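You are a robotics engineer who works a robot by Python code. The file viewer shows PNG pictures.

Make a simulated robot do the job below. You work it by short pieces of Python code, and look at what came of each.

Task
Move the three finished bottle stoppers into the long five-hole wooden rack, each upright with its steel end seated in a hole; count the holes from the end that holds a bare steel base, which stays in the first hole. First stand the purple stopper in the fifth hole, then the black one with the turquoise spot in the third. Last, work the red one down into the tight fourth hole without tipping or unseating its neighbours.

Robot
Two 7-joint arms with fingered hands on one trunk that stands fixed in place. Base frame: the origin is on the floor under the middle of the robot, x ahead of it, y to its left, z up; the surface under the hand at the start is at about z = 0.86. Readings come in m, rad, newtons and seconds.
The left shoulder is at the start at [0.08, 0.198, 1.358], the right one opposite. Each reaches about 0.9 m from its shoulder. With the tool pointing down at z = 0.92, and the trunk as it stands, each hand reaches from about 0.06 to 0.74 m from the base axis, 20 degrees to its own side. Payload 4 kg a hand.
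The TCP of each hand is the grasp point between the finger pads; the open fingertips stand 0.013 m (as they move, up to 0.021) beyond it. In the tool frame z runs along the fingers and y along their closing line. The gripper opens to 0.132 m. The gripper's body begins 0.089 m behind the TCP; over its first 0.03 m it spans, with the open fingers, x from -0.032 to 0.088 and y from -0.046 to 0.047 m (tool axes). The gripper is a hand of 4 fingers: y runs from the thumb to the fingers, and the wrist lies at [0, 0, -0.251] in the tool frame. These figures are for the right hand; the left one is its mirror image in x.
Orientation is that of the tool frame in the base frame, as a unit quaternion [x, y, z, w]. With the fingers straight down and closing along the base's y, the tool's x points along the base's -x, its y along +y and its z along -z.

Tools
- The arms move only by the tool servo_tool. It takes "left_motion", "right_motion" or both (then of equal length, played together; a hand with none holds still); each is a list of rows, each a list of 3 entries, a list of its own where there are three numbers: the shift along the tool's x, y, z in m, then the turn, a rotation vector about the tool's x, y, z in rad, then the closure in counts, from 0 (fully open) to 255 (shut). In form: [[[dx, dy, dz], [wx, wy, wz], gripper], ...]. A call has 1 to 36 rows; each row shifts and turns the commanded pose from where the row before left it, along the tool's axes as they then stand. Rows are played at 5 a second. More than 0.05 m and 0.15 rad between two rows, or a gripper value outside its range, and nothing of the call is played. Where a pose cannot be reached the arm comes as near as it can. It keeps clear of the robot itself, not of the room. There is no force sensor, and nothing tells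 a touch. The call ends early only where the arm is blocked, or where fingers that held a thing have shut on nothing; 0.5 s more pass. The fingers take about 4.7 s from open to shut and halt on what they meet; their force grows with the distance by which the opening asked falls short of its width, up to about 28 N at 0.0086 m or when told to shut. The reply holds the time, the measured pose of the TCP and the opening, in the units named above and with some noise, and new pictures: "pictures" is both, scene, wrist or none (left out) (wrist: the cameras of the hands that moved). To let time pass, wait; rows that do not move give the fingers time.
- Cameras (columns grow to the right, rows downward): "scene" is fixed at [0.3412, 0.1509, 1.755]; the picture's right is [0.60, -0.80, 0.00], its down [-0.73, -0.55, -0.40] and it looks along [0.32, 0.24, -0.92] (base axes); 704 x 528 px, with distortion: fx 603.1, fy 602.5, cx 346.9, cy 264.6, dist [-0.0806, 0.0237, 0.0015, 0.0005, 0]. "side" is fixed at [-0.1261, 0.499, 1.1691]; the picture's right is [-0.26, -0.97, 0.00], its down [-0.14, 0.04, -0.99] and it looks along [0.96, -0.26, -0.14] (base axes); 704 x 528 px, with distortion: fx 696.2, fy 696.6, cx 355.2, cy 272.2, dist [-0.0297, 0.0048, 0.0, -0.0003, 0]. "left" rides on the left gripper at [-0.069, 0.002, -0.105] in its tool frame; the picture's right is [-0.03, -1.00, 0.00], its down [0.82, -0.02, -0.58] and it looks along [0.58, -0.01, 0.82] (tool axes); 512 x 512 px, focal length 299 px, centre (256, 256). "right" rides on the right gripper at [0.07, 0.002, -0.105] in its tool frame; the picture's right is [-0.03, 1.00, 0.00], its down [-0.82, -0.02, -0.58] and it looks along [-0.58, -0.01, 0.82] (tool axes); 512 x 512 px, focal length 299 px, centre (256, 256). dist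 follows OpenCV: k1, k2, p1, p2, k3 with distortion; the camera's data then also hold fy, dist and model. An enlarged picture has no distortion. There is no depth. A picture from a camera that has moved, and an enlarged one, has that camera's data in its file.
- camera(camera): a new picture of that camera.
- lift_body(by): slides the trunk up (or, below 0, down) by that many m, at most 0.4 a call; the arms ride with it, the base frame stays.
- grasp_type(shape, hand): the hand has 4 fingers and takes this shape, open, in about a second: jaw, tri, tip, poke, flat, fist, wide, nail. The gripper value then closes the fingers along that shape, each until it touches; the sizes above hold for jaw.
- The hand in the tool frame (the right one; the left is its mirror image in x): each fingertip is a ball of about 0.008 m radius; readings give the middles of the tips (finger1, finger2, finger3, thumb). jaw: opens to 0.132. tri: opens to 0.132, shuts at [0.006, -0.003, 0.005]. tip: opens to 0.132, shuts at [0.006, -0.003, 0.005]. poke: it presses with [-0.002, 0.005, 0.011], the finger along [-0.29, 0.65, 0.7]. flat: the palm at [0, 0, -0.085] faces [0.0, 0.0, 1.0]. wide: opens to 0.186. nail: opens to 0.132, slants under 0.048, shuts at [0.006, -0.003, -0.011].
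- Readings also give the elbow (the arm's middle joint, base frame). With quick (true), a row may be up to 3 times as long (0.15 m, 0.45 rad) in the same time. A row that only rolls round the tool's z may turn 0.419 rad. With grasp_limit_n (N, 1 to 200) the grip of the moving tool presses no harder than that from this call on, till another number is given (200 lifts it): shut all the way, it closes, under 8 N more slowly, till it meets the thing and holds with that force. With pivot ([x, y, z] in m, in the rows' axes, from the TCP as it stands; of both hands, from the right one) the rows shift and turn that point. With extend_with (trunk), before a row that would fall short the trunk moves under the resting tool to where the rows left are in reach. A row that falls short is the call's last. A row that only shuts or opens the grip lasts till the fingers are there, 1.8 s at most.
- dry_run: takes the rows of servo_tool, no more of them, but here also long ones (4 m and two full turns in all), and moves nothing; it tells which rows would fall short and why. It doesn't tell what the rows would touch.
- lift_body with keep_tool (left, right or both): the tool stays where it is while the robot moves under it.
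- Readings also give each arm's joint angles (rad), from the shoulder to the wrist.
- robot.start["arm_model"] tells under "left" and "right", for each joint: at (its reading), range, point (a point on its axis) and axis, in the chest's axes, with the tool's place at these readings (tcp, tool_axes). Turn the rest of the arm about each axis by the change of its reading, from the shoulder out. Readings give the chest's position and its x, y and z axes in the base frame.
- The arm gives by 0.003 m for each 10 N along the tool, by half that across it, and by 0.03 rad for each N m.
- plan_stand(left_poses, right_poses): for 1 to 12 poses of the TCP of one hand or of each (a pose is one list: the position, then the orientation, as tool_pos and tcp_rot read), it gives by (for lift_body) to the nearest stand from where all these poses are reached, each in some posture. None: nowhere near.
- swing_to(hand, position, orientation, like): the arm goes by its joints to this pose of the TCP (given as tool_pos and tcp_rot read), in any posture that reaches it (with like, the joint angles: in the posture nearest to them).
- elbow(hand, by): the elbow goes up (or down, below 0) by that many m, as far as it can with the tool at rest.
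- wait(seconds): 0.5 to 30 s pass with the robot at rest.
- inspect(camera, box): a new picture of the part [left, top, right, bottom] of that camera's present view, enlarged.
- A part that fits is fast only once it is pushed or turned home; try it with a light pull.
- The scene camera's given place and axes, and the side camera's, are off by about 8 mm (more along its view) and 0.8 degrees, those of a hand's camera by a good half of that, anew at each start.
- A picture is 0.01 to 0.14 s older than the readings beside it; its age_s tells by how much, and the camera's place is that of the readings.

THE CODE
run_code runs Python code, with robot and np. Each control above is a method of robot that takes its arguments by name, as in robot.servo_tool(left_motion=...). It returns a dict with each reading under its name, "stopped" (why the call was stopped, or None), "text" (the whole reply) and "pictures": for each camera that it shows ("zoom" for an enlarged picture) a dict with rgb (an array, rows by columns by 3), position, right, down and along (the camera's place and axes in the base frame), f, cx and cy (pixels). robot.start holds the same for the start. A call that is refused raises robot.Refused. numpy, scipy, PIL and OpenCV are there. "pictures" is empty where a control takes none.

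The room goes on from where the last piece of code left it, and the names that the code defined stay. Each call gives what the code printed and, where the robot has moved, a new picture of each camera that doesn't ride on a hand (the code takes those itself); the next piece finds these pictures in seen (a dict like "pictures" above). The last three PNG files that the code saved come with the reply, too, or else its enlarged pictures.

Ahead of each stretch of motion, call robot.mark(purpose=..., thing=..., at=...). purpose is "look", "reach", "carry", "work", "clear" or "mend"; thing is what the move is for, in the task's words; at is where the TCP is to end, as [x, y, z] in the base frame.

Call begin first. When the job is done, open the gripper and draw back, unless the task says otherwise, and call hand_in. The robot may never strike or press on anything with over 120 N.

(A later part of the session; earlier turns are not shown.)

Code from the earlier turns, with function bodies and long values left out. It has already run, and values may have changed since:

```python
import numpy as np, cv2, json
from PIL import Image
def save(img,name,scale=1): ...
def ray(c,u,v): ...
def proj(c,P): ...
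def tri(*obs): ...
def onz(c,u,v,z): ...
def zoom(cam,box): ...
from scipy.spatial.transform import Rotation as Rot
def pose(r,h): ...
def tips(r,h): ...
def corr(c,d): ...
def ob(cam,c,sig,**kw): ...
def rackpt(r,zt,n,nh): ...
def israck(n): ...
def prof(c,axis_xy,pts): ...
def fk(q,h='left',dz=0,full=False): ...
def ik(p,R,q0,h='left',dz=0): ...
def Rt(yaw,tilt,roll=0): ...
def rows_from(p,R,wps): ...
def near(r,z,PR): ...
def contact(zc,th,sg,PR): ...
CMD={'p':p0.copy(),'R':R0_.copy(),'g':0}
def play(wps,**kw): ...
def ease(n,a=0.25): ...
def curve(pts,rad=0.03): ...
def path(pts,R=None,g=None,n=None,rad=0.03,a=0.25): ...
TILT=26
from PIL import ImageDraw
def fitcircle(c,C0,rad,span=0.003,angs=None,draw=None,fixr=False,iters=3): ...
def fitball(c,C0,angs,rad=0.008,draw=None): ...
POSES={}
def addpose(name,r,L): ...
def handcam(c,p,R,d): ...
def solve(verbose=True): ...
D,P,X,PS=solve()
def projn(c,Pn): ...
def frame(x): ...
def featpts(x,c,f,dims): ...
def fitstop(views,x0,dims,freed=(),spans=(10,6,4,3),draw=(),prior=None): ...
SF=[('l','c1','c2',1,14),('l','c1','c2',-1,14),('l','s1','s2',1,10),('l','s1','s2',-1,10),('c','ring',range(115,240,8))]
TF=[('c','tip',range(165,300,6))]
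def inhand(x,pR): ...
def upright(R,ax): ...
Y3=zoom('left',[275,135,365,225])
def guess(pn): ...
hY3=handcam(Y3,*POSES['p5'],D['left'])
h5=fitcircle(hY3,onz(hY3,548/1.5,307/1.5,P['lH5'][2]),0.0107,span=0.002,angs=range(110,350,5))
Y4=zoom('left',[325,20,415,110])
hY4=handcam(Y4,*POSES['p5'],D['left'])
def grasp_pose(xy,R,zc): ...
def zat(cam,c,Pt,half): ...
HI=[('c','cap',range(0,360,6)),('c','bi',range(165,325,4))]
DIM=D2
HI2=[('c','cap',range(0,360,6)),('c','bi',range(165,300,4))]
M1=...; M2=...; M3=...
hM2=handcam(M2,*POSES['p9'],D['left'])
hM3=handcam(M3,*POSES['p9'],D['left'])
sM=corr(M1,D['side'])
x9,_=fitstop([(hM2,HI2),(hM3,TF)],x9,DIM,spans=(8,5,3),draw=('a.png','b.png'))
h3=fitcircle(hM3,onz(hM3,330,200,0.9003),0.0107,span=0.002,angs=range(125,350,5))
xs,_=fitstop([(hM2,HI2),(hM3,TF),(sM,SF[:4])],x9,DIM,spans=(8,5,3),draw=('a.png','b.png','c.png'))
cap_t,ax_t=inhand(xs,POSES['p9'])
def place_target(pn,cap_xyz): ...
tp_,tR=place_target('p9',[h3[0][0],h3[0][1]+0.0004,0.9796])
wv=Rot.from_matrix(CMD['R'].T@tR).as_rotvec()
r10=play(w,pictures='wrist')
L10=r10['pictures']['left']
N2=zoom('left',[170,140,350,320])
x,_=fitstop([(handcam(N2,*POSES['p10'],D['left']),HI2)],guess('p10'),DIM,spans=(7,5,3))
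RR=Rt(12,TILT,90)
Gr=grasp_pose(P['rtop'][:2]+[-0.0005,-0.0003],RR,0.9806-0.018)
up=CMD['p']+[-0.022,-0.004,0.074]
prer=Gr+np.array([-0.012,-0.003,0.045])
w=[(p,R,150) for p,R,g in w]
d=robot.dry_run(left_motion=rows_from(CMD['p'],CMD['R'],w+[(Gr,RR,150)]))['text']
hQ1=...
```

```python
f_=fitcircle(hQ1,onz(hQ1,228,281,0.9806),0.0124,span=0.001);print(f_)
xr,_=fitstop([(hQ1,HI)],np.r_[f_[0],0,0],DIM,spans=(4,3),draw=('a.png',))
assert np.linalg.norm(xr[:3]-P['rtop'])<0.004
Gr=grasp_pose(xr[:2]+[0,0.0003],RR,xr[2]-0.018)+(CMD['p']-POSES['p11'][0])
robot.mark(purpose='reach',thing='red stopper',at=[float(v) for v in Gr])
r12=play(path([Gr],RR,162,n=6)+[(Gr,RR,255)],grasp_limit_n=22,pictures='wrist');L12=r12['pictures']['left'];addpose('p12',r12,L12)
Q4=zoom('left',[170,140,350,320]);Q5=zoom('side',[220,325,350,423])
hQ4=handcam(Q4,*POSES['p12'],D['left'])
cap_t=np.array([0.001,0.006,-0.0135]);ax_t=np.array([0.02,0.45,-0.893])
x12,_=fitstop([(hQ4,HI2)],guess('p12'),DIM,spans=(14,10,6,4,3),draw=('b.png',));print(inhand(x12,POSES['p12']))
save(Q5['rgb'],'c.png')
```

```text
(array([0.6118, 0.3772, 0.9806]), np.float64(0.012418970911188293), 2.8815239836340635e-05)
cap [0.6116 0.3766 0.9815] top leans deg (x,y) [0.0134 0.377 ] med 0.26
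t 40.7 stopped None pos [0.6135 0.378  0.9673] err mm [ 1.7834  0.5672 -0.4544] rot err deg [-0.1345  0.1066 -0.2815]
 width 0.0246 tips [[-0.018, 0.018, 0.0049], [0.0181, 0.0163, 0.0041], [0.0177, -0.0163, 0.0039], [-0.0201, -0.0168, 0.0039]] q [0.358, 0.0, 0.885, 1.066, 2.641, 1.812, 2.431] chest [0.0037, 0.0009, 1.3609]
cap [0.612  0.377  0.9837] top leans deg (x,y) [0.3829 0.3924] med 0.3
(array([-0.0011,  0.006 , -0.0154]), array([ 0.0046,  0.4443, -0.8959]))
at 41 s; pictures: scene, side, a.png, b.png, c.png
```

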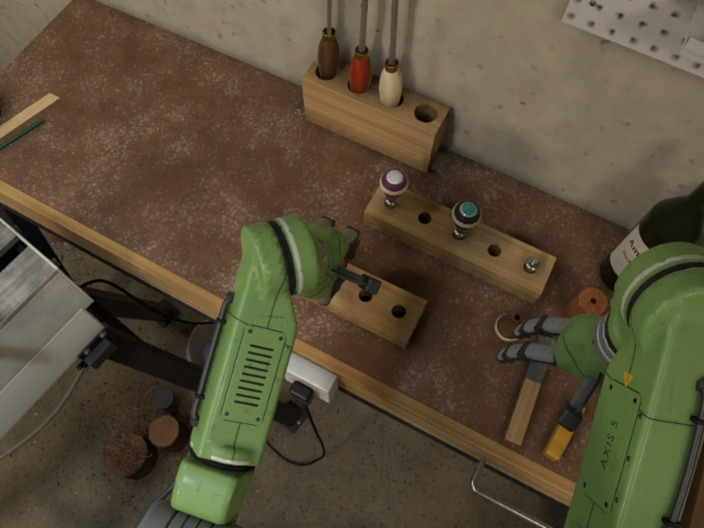

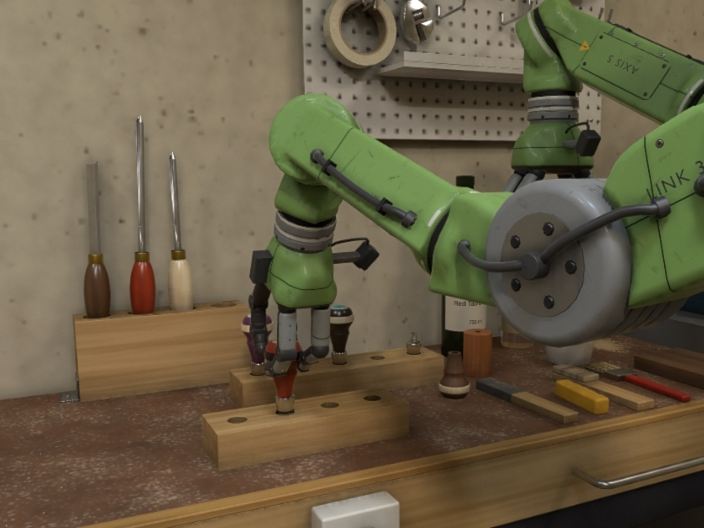

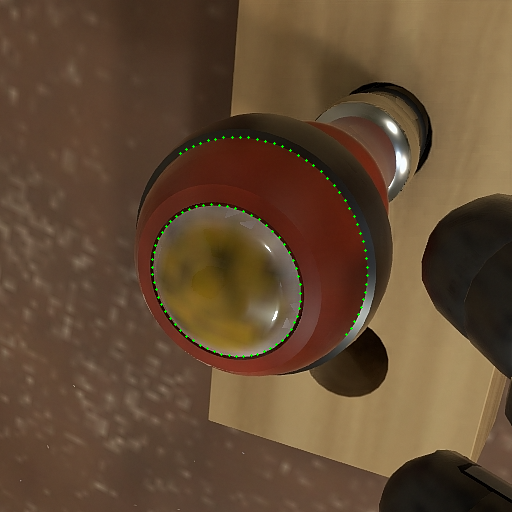

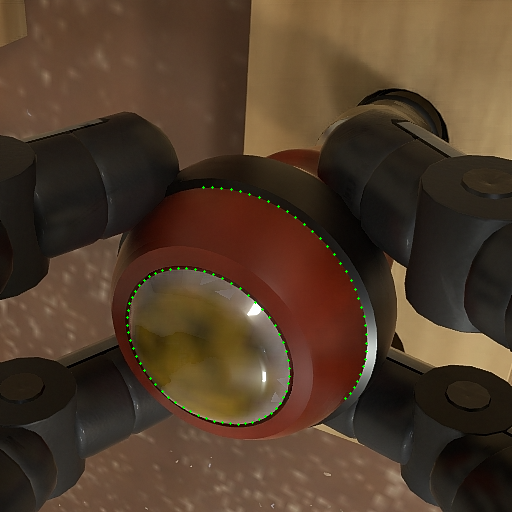

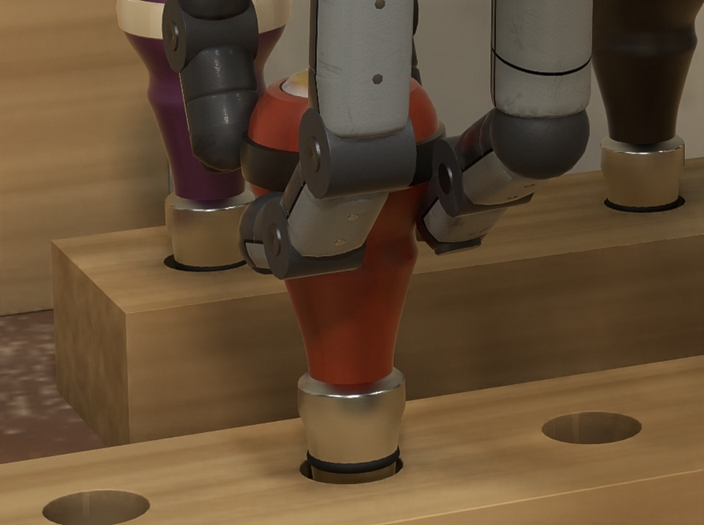

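```python
cap_t,ax_t=inhand(x12,POSES['p12'])
RP=upright(Rt(10,TILT,90),ax_t);H4=np.array([0.7826,0.3276,0.9003])
above=H4+[0,0,0.110+0.012]-RP@cap_t
robot.mark(purpose='carry',thing='red stopper',at=[float(v) for v in above])
w=path([CMD['p']+[0,0,0.062],above+[-0.055,-0.002,0.022],above+[-0.004,0,0.018],above],RP,n=18,rad=0.024)
n0=5;wv=Rot.from_matrix(RR.T@RP).as_rotvec()
w=[(p,RR@Rot.from_rotvec(wv*np.clip((i+1-n0)/(len(w)-n0-2),0,1)).as_matrix(),255) for i,(p,R,g) in enumerate(w)]
d=robot.dry_run(left_motion=rows_from(CMD['p'],CMD['R'],w+[(above-[0,0,0.055],RP,255)]))['text'];print(d)
if d.startswith('every row'):
    r13=play(w,pictures='wrist');L13=r13['pictures']['left'];addpose('p13',r13,L13)
    M1=zoom('side',[240,295,360,385]);M2=zoom('left',[170,140,350,320]);M3=zoom('left',[265,130,355,220])
    hM2=handcam(M2,*POSES['p13'],D['left']);hM3=handcam(M3,*POSES['p13'],D['left']);sM=corr(M1,D['side'])
    x13,_=fitstop([(hM2,HI2)],guess('p13'),DIM,spans=(8,5,3))
    x13,_=fitstop([(hM2,HI2),(hM3,TF)],x13,DIM,spans=(10,5,3))
    print('tip',x13[:3]-frame(x13)[0]*0.11)
    h4=fitcircle(hM3,H4,0.0107,span=0.003,angs=range(125,350,5));print('hole4',h4)
    xs,_=fitstop([(hM2,HI2),(hM3,TF),(sM,SF[:4])],x13,DIM,spans=(8,5,3),draw=('a.png','b.png','c.png'))
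    print('tip',xs[:3]-frame(xs)[0]*0.11, 'side hole',proj(sM,h4[0]),proj(sM,xs[:3]-frame(xs)[0]*0.11))
```

```text
every row is in reach
left fingertips at the last pose, as now bent (base frame): [[0.805, 0.315, 0.954], [0.797, 0.35, 0.954], [0.768, 0.345, 0.94], [0.774, 0.308, 0.939]]
t 45.5 stopped None pos [0.7836 0.3299 1.0069] err mm [-0.2391  0.9251  1.0516] rot err deg [-0.0154  0.1761 -0.1035]
 width 0.0246 tips [[-0.018, 0.018, 0.0049], [0.0181, 0.0163, 0.0041], [0.0177, -0.0163, 0.0039], [-0.0187, -0.0174, 0.0033]] q [0.187, 0.826, 0.372, 0.541, 2.702, 1.518, 2.683] chest [0.0054, 0.0025, 1.362]
cap [0.7821 0.3288 1.0232] top leans deg (x,y) [0.0973 0.2693] med 0.3
cap [0.7821 0.3289 1.023 ] top leans deg (x,y) [ 0.0117 -0.1579] med 0.3
tip [0.7821 0.3292 0.913 ]
hole4 (array([0.7829, 0.3283, 0.9003]), np.float64(0.010756903630539558), 3.0085969390511447e-05)
cap [0.782  0.3286 1.0235] top leans deg (x,y) [-0.0085 -0.2236] med 0.59
tip [0.7821 0.329  0.9135] side hole [348.5684 425.3361] [345.2871 372.3321]
at 46 s; pictures: scene, side, a.png, b.png, c.png
```

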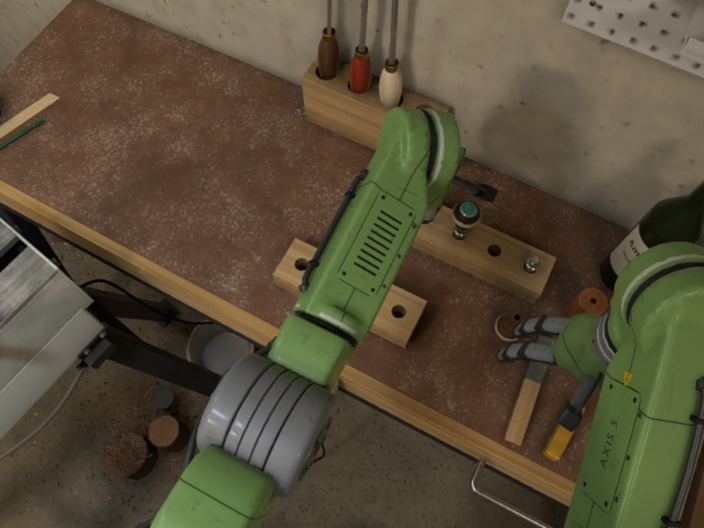

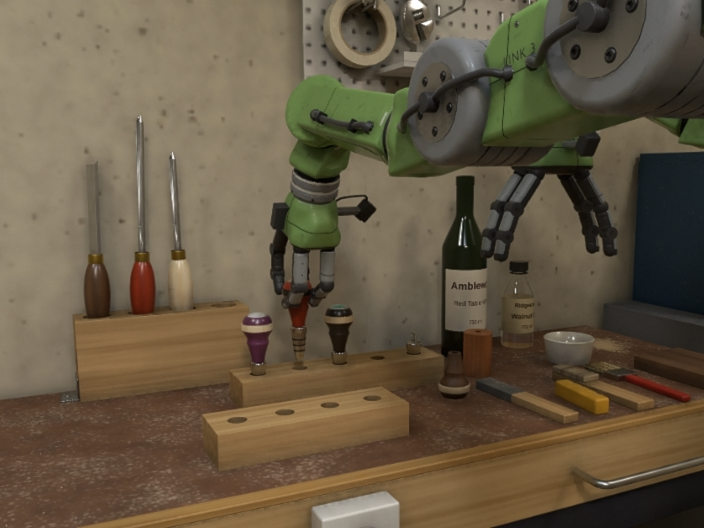

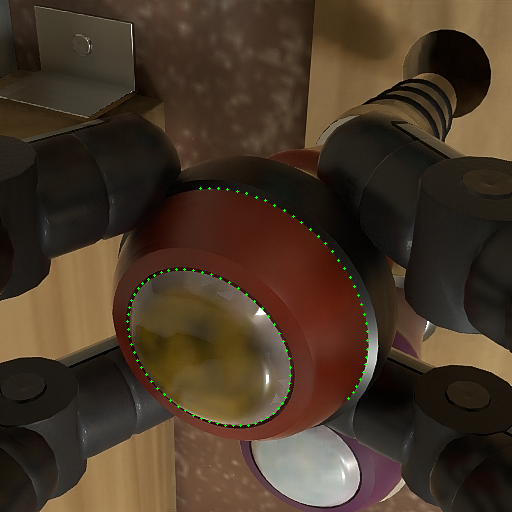

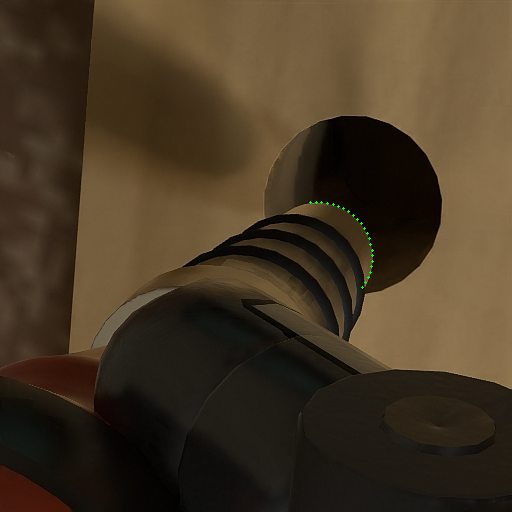

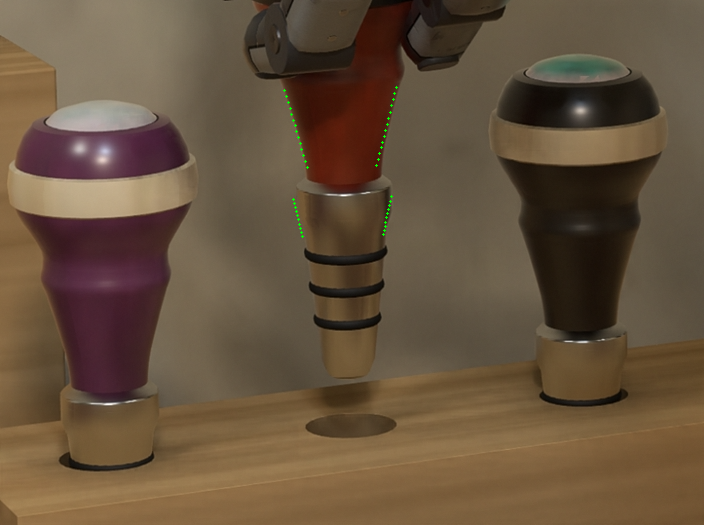

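```python
cap_t,ax_t=inhand(x13,POSES['p13']);print(cap_t,ax_t)
seat=CMD['p']+[0.0008,-0.0007,0.9802-1.0228]
robot.mark(purpose='work',thing='red stopper',at=[float(v) for v in seat])
def check(r,pn):
    L=r['pictures']['left'];addpose(pn,r,L)
    s=zoom('side',[240,295,360,385]);h=zoom('left',[170,140,350,320]);hh=handcam(h,*POSES[pn],D['left'])
    x,_=fitstop([(hh,HI2)],guess(pn),DIM,spans=(10,7,5,3),draw=('b.png',));print('in hand',inhand(x,POSES[pn]))
    save(s['rgb'],'a.png',1.5);return x,s,h
r14=play(path([seat+[0,0,0.032],seat+[0,0,0.010]],n=8,rad=0.004),pictures='wrist')
x14,s14,h14=check(r14,'p14')
```

```text
[-0.0009  0.0059 -0.0154] [ 0.0012  0.4412 -0.8974]
t 47.6 stopped None pos [0.7858 0.3287 0.9718] err mm [ 1.1609  0.4251 -1.4484] rot err deg [-0.0154  0.1761 -0.1035]
 width 0.0246 tips [[-0.018, 0.018, 0.0049], [0.0181, 0.0163, 0.0041], [0.0177, -0.0163, 0.0039], [-0.0187, -0.0174, 0.0033]] q [0.185, 0.859, 0.276, 0.511, 2.744, 1.403, 2.728] chest [0.0054, 0.0026, 1.362]
cap [0.7842 0.3278 0.9881] top leans deg (x,y) [0.0832 0.2359] med 0.3
in hand (array([-0.0009,  0.0059, -0.0155]), array([ 0.0073,  0.4431, -0.8964]))
at 48 s; pictures: scene, side, b.png, a.png
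```

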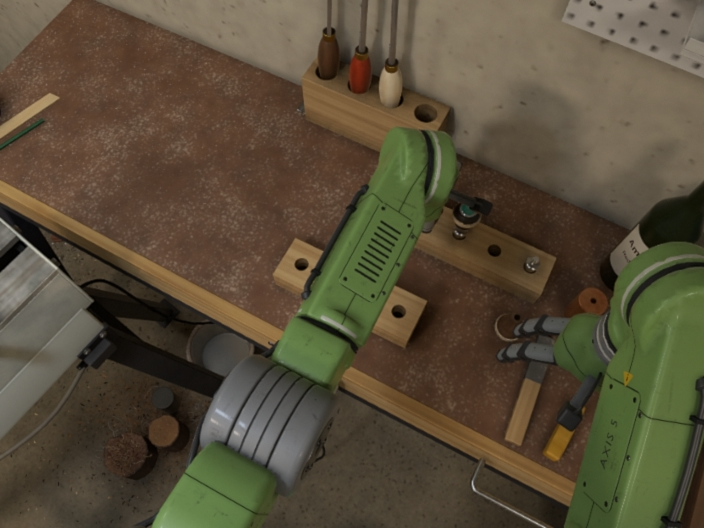

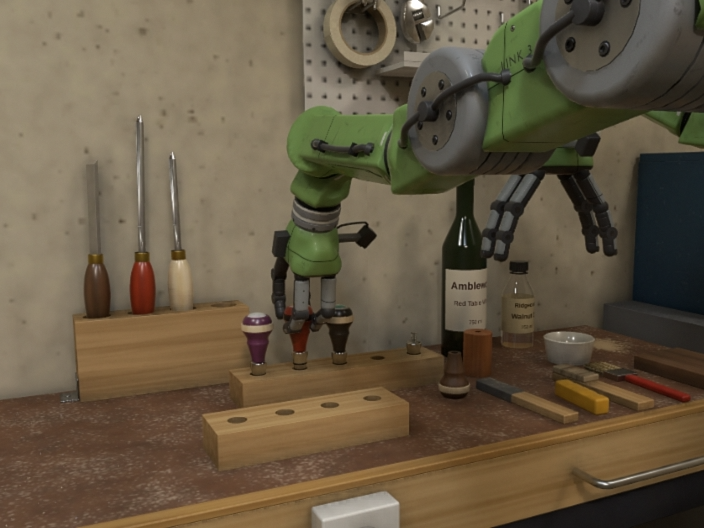

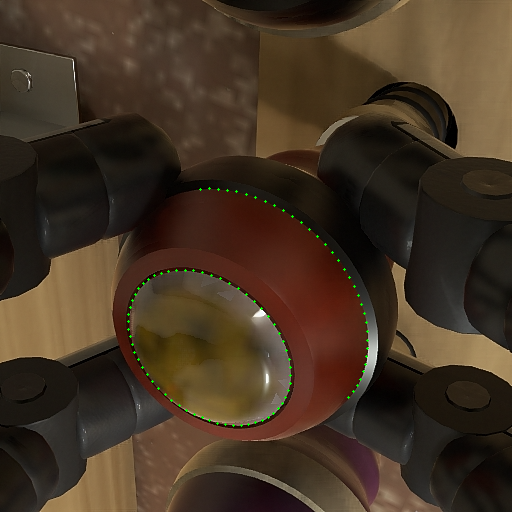

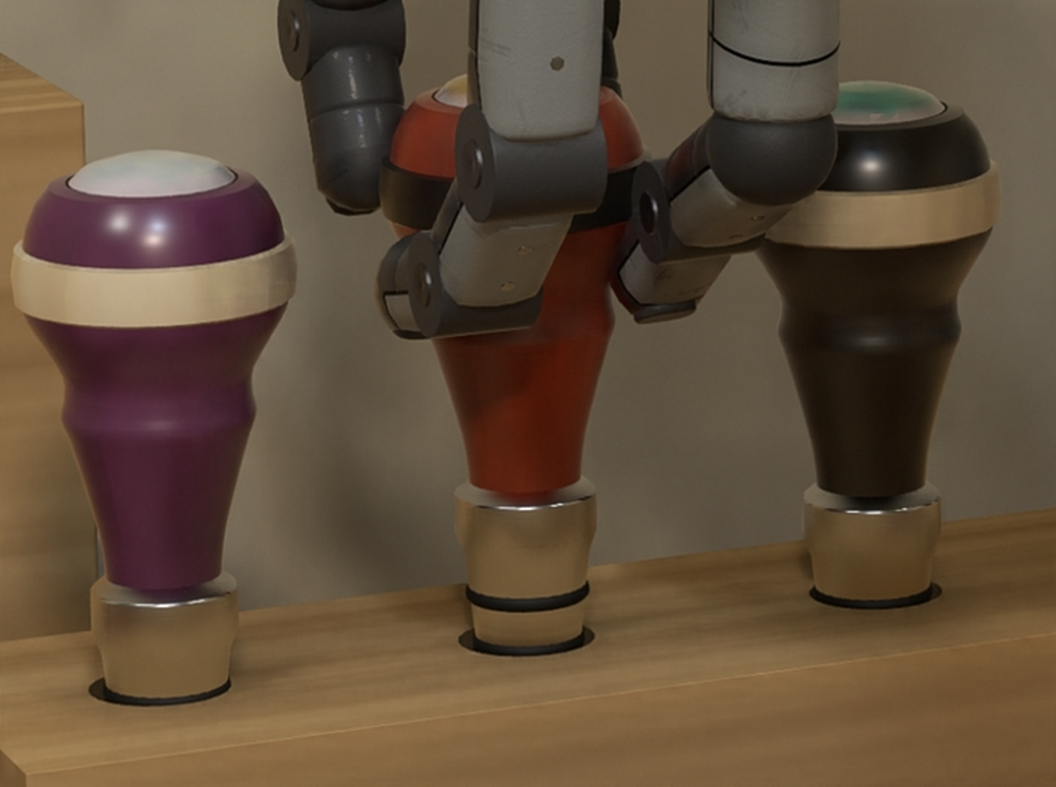

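```python
cap_t,ax_t=inhand(x14,POSES['p14'])
r15=play(path([CMD['p']+[-0.0004,0,-0.0095]],n=6,a=0.15),pictures='wrist')
x15,s15,h15=check(r15,'p15')
```

```text
t 49.3 stopped None pos [0.7849 0.3298 0.9629] err mm [ 0.6609  1.5251 -0.8484] rot err deg [-0.0871  0.0906 -0.1236]
 width 0.0245 tips [[-0.018, 0.018, 0.0049], [0.0181, 0.0163, 0.0041], [0.0177, -0.0163, 0.0039], [-0.0193, -0.0179, 0.0035]] q [0.185, 0.857, 0.26, 0.511, 2.754, 1.379, 2.737] chest [0.0051, 0.0024, 1.3621]
cap [0.7835 0.3284 0.9798] top leans deg (x,y) [-0.2585  0.4503] med 0.3
in hand (array([-0.0008,  0.0061, -0.0157]), array([ 0.0115,  0.4393, -0.8982]))
at 49 s; pictures: scene, side, b.png, a.png
```

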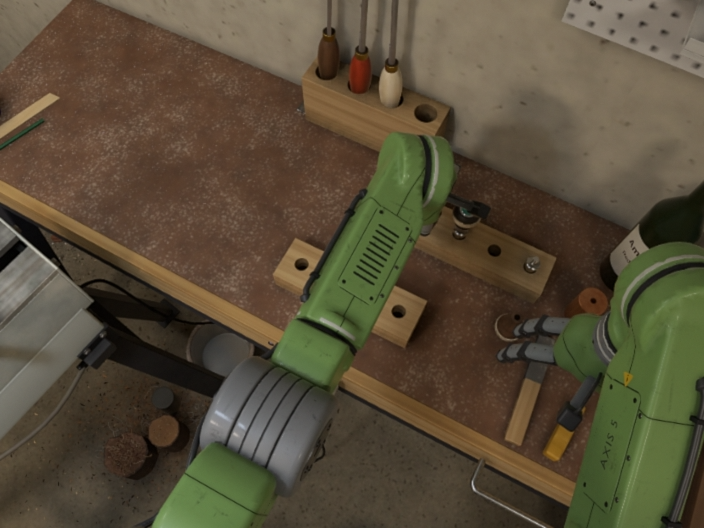

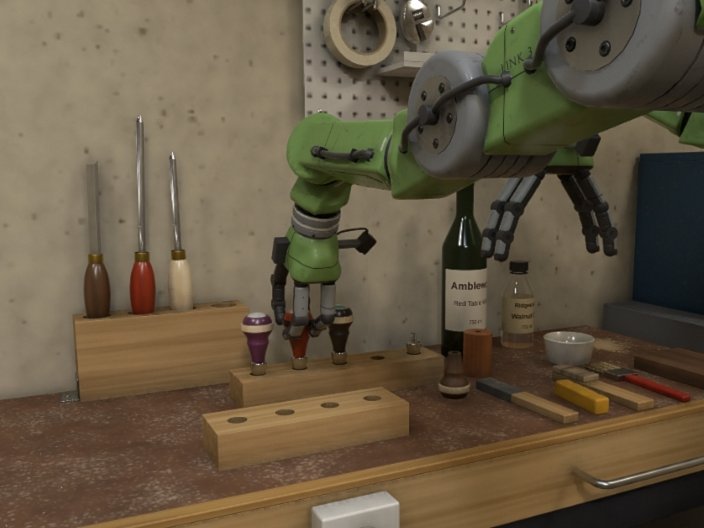

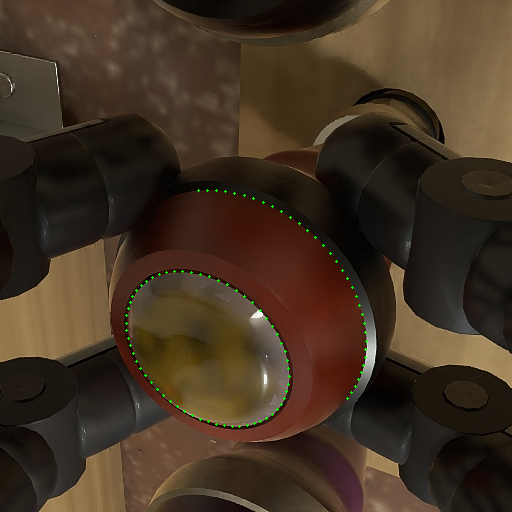

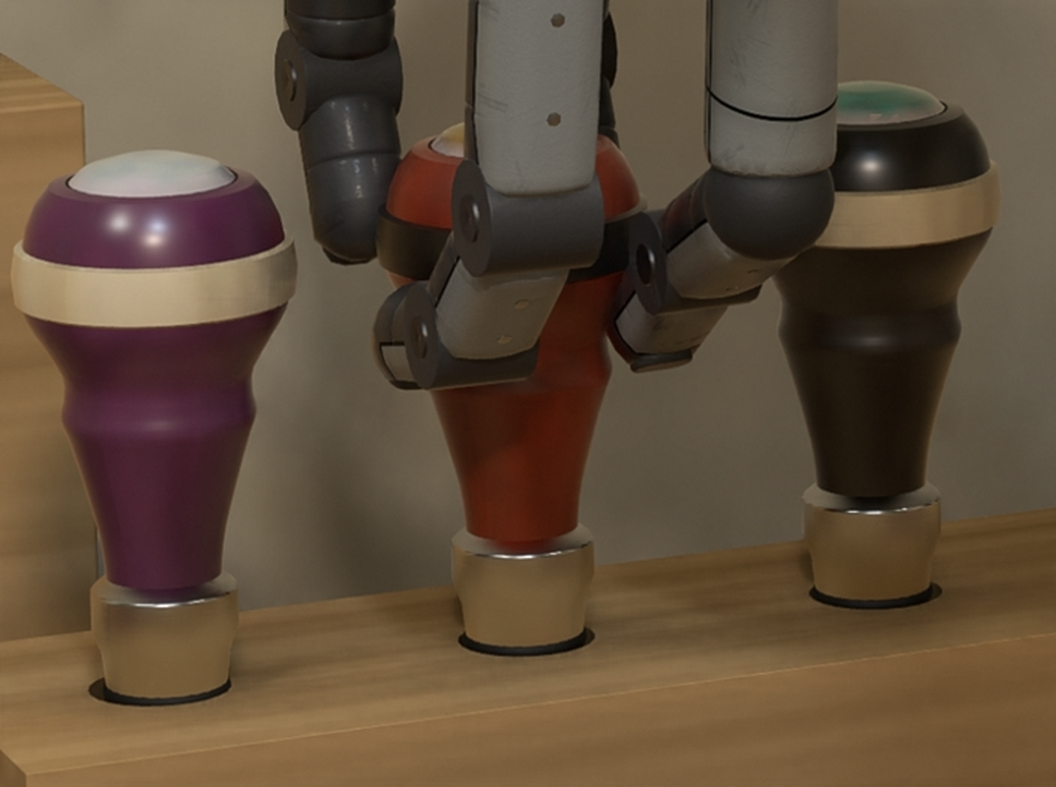

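```python
robot.mark(purpose='work',thing='red stopper',at=[float(v) for v in CMD['p']+[0,0,-0.003]])
r16=play(path([CMD['p']+[0,-0.0002,-0.003]],n=3,a=0.1),pictures='wrist')
x16,s16,h16=check(r16,'p16')
def shift(a,b,box):
    l,t,r_,bt=box;A_=cv2.cvtColor(a['rgb'].astype(np.uint8),cv2.COLOR_RGB2GRAY).astype(np.float32);B_=cv2.cvtColor(b['rgb'].astype(np.uint8),cv2.COLOR_RGB2GRAY).astype(np.float32)
    Wm=np.array([[1,0,l],[0,1,t]],np.float32);_,Wm=cv2.findTransformECC(A_[t:bt,l:r_],B_,Wm,cv2.MOTION_TRANSLATION);return (Wm[:,2]-[l,t])*0.235
print('red collar mm',shift(s15,s16,(305,345,392,390)),'purple',shift(s15,s16,(60,375,160,420)),'black',shift(s15,s16,(535,315,630,360)))
```

```text
t 50.4 stopped None pos [0.7849 0.3295 0.9625] err mm [0.6609 1.4251 1.7516] rot err deg [-0.0871  0.0906 -0.1236]
 width 0.0245 tips [[-0.018, 0.018, 0.0049], [0.0181, 0.0163, 0.0041], [0.0172, -0.0156, 0.0037], [-0.0193, -0.0179, 0.0035]] q [0.185, 0.864, 0.253, 0.508, 2.754, 1.374, 2.738] chest [0.0047, 0.0018, 1.3612]
cap [0.7836 0.3281 0.9798] top leans deg (x,y) [-0.247   0.2403] med 0.3
in hand (array([-0.0009,  0.0064, -0.0159]), array([ 0.0082,  0.4391, -0.8984]))
red collar mm [0.2405 0.0145] purple [0.0335 0.0054] black [ 0.01   -0.0005]
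at 50 s; pictures: scene, side, b.png, a.png
```

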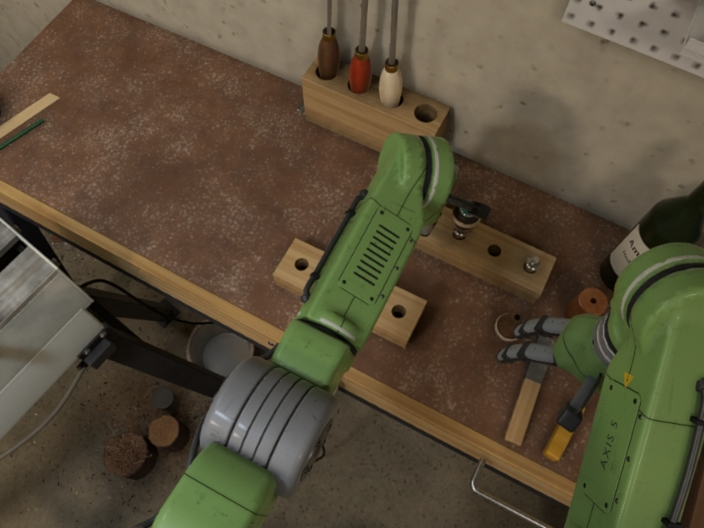

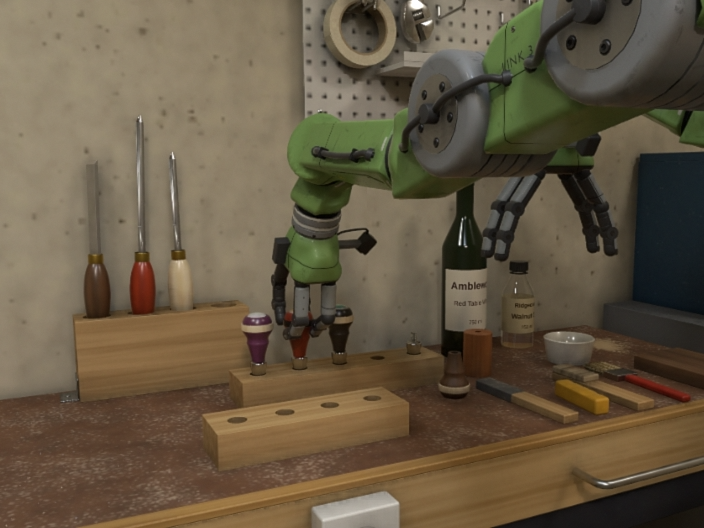

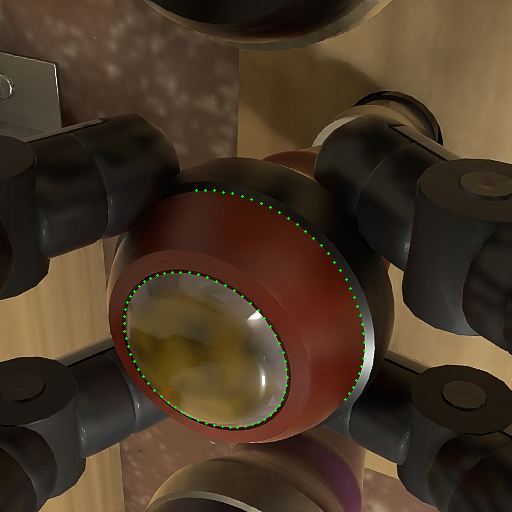

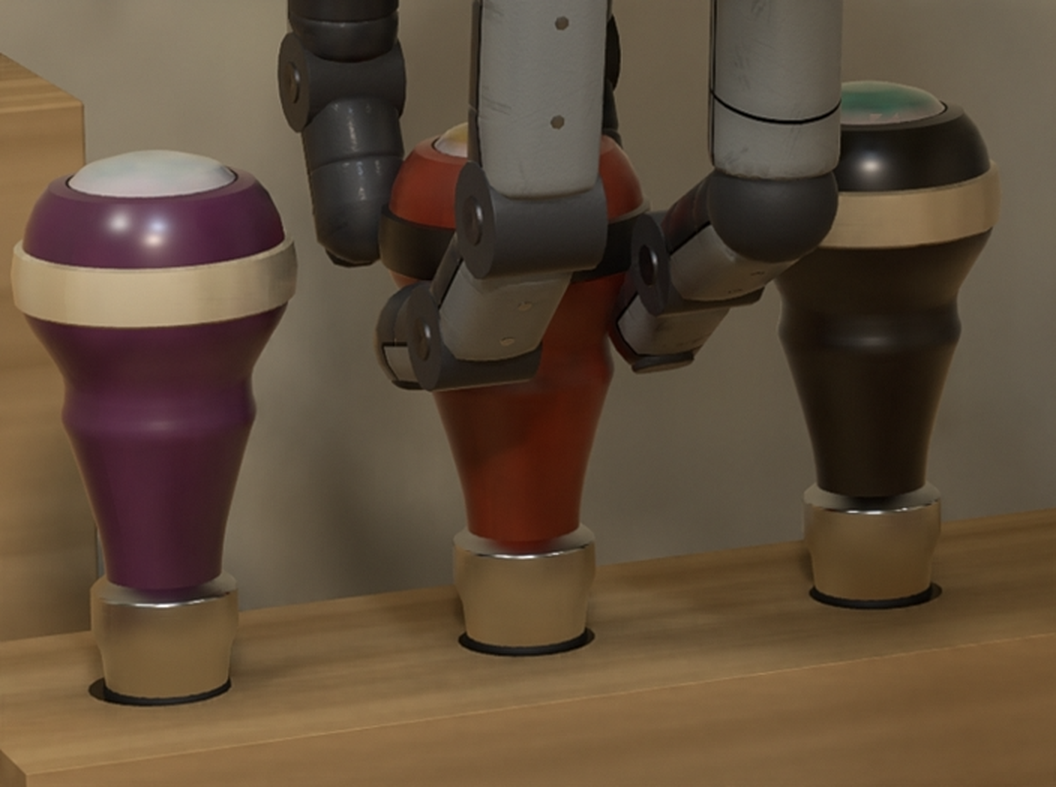

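```python
home=CMD['p'].copy()
robot.mark(purpose='work',thing='red stopper',at=[float(v) for v in CMD['p']+[0,0,0.0055]])
r17=play(path([CMD['p']+[0,0,0.0055]],n=3,a=0.1),pictures='wrist')
x17,s17,h17=check(r17,'p17')
print('red collar mm',shift(s16,s17,(305,345,392,390)),'purple',shift(s16,s17,(60,375,160,420)),'black',shift(s16,s17,(535,315,630,360)),'finger',shift(s16,s17,(470,40,560,150)))
```

```text
t 51.5 stopped None pos [0.7841 0.3302 0.9655] err mm [-0.1391  2.1251 -0.7484] rot err deg [-0.1008  0.2479 -0.1201]
 width 0.0246 tips [[-0.018, 0.018, 0.0049], [0.0181, 0.0163, 0.0041], [0.0172, -0.0156, 0.0037], [-0.0193, -0.0179, 0.0035]] q [0.185, 0.855, 0.265, 0.515, 2.749, 1.389, 2.733] chest [0.0055, 0.0006, 1.3609]
cap [0.7829 0.3286 0.9819] top leans deg (x,y) [-0.2618  0.3269] med 0.3
in hand (array([-0.0009,  0.0063, -0.0159]), array([ 0.0098,  0.437 , -0.8994]))
red collar mm [ 0.1039 -1.3696] purple [ 0.0352 -0.0123] black [ 0.0011 -0.0037] finger [-0.0726 -1.9104]
at 52 s; pictures: scene, side, b.png, a.png
```

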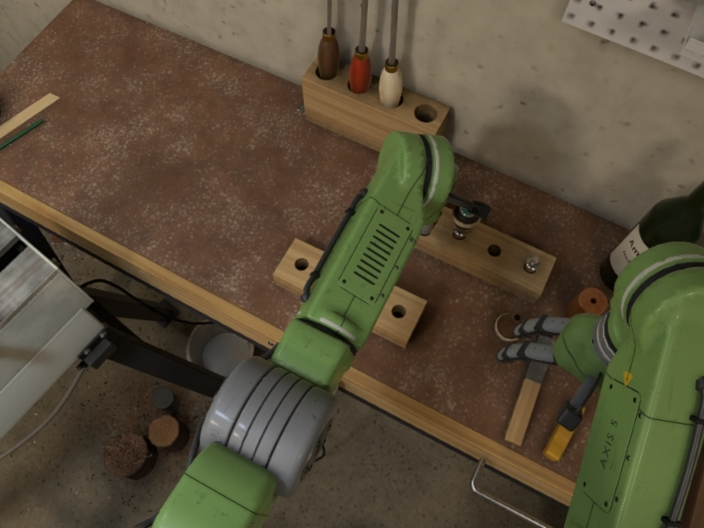

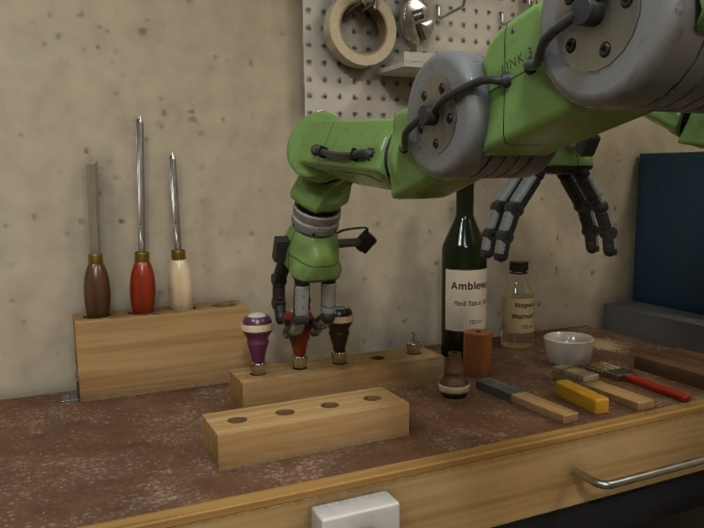

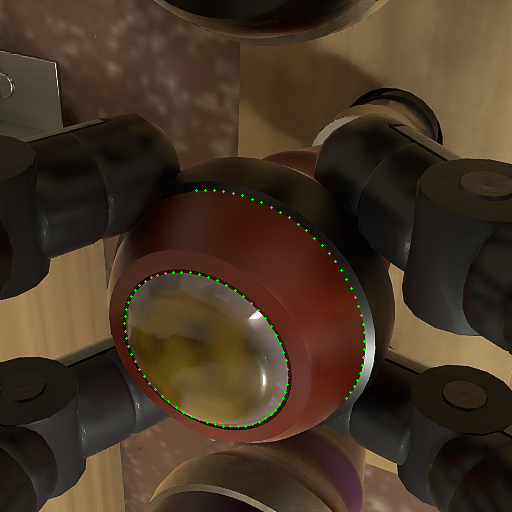

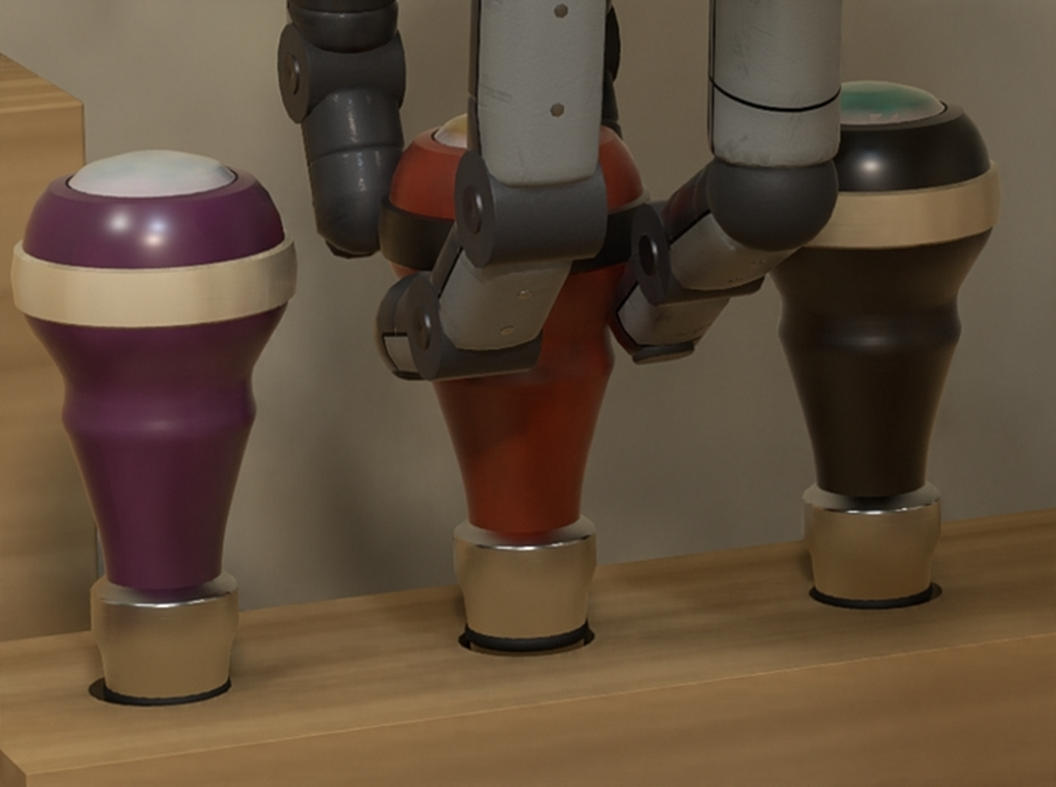

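```python
robot.mark(purpose='work',thing='red stopper',at=[float(v) for v in CMD['p']+[0,0,0.036]])
r18=play(path([CMD['p']+[0,0,0.036]],n=6),pictures='wrist')
x18,s18,h18=check(r18,'p18')
M3=zoom('left',[265,130,355,220]);hM3=handcam(M3,*POSES['p18'],D['left']);hM2=handcam(h18,*POSES['p18'],D['left'])
x18,_=fitstop([(hM2,HI2),(hM3,TF)],x18,DIM,spans=(10,5,3),draw=('b.png','c.png'))
print('tip',x18[:3]-frame(x18)[0]*0.11)
h4=fitcircle(hM3,H4,0.0107,span=0.003,angs=range(125,350,5));print('hole4',h4)
save(np.clip(255*(M3['rgb']/255.)**0.45,0,255),'c.png',1.5)
```

```text
t 53.2 stopped None pos [0.7832 0.3285 1.0003] err mm [-1.0391  0.4251 -1.9484] rot err deg [-0.0871  0.0906 -0.1236]
 width 0.0245 tips [[-0.018, 0.018, 0.0049], [0.0181, 0.0163, 0.0041], [0.0172, -0.0156, 0.0037], [-0.0193, -0.0179, 0.0035]] q [0.185, 0.827, 0.353, 0.552, 2.704, 1.508, 2.69] chest [0.0055, 0.0006, 1.3609]
cap [0.7819 0.3274 1.0175] top leans deg (x,y) [-0.3694  0.4342] med 0.3
in hand (array([-0.0009,  0.0062, -0.0159]), array([ 0.0114,  0.4372, -0.8993]))
cap [0.7819 0.3275 1.0174] top leans deg (x,y) [-0.4568  0.0218] med 0.31
tip [0.7828 0.3275 0.9074]
hole4 (array([0.7826, 0.3277, 0.9003]), np.float64(0.010719108303226548), 2.571272770829358e-05)
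at 53 s; pictures: scene, side, a.png, b.png, c.png
```

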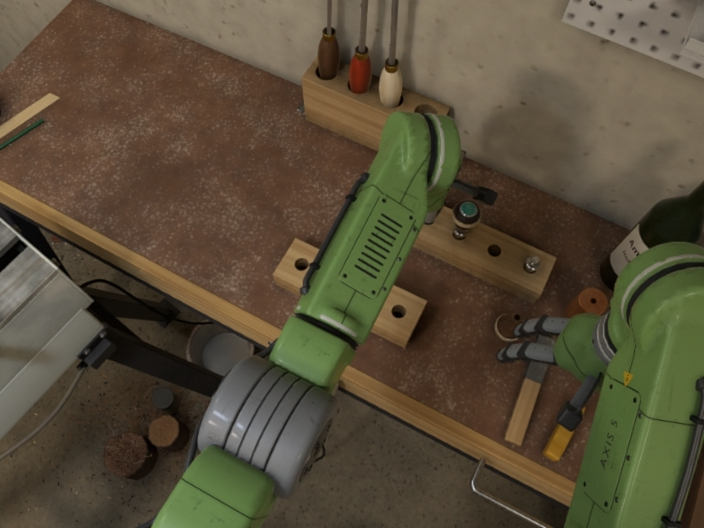

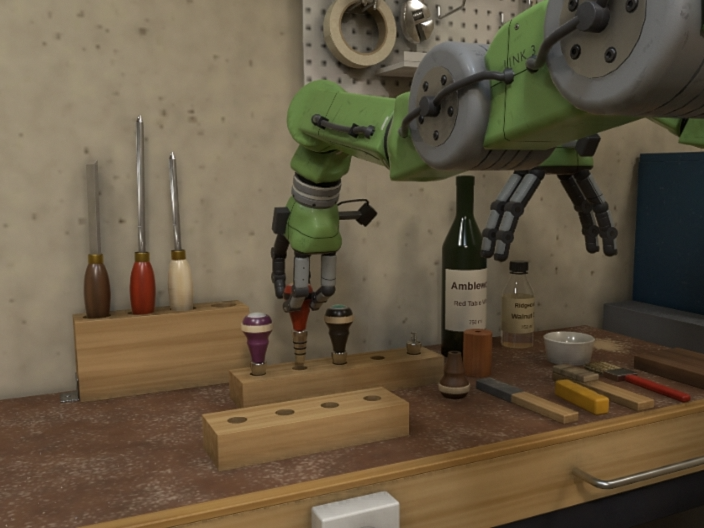

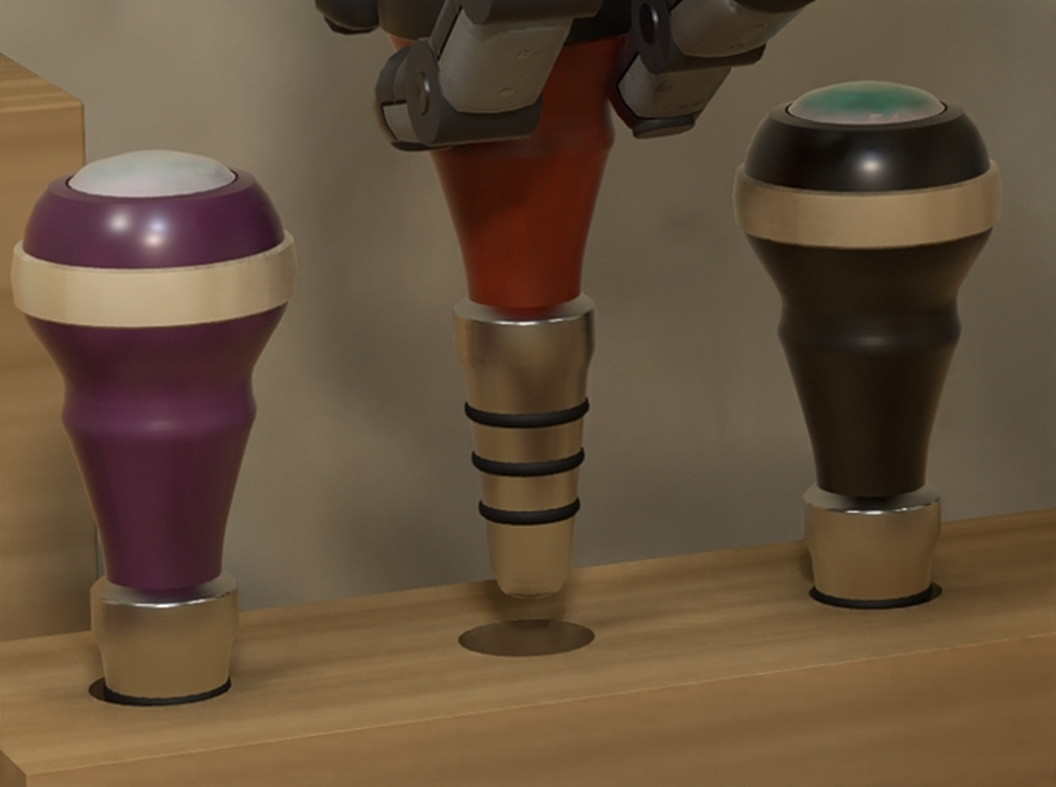

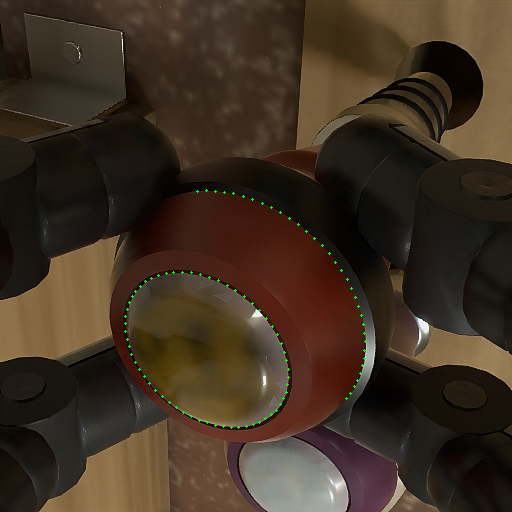

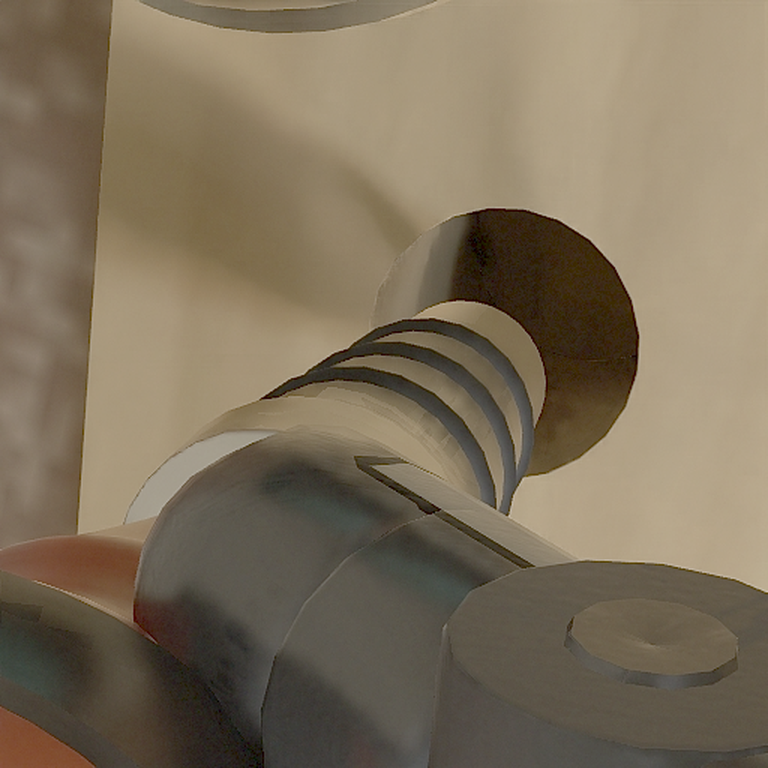

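```python
imgs=[zoom('left',[280,130,365,215]) for i in range(6)]
avg=np.mean([i['rgb'].astype(float) for i in imgs],0);hh=handcam(imgs[0],*POSES['p18'],D['left'])
def over(img,c,C0,name):
    im=Image.fromarray(np.clip(img*4.5,0,255).astype(np.uint8)).resize((1024,1024),Image.LANCZOS);dr=ImageDraw.Draw(im)
    an=np.radians(np.arange(0,360,9))
    for d,col in ((0.02,(255,0,0)),(0.03,(0,255,0)),(0.038,(0,128,255))):
        for u,v in projn(c,C0+np.stack([0.01075*np.cos(an),0.01075*np.sin(an),-d+0*an],1))*2: dr.ellipse([u-1.5,v-1.5,u+1.5,v+1.5],fill=col)
    im.save(name)
over(avg,hh,h4[0],'a.png')
over(Y4['rgb'].astype(float),hY4,np.array([0.7825,0.3274,0.9003]),'b.png')
over(Y3['rgb'].astype(float),hY3,h5[0],'c.png')
```

```text
at 53 s; pictures: a.png, b.png, c.png
```

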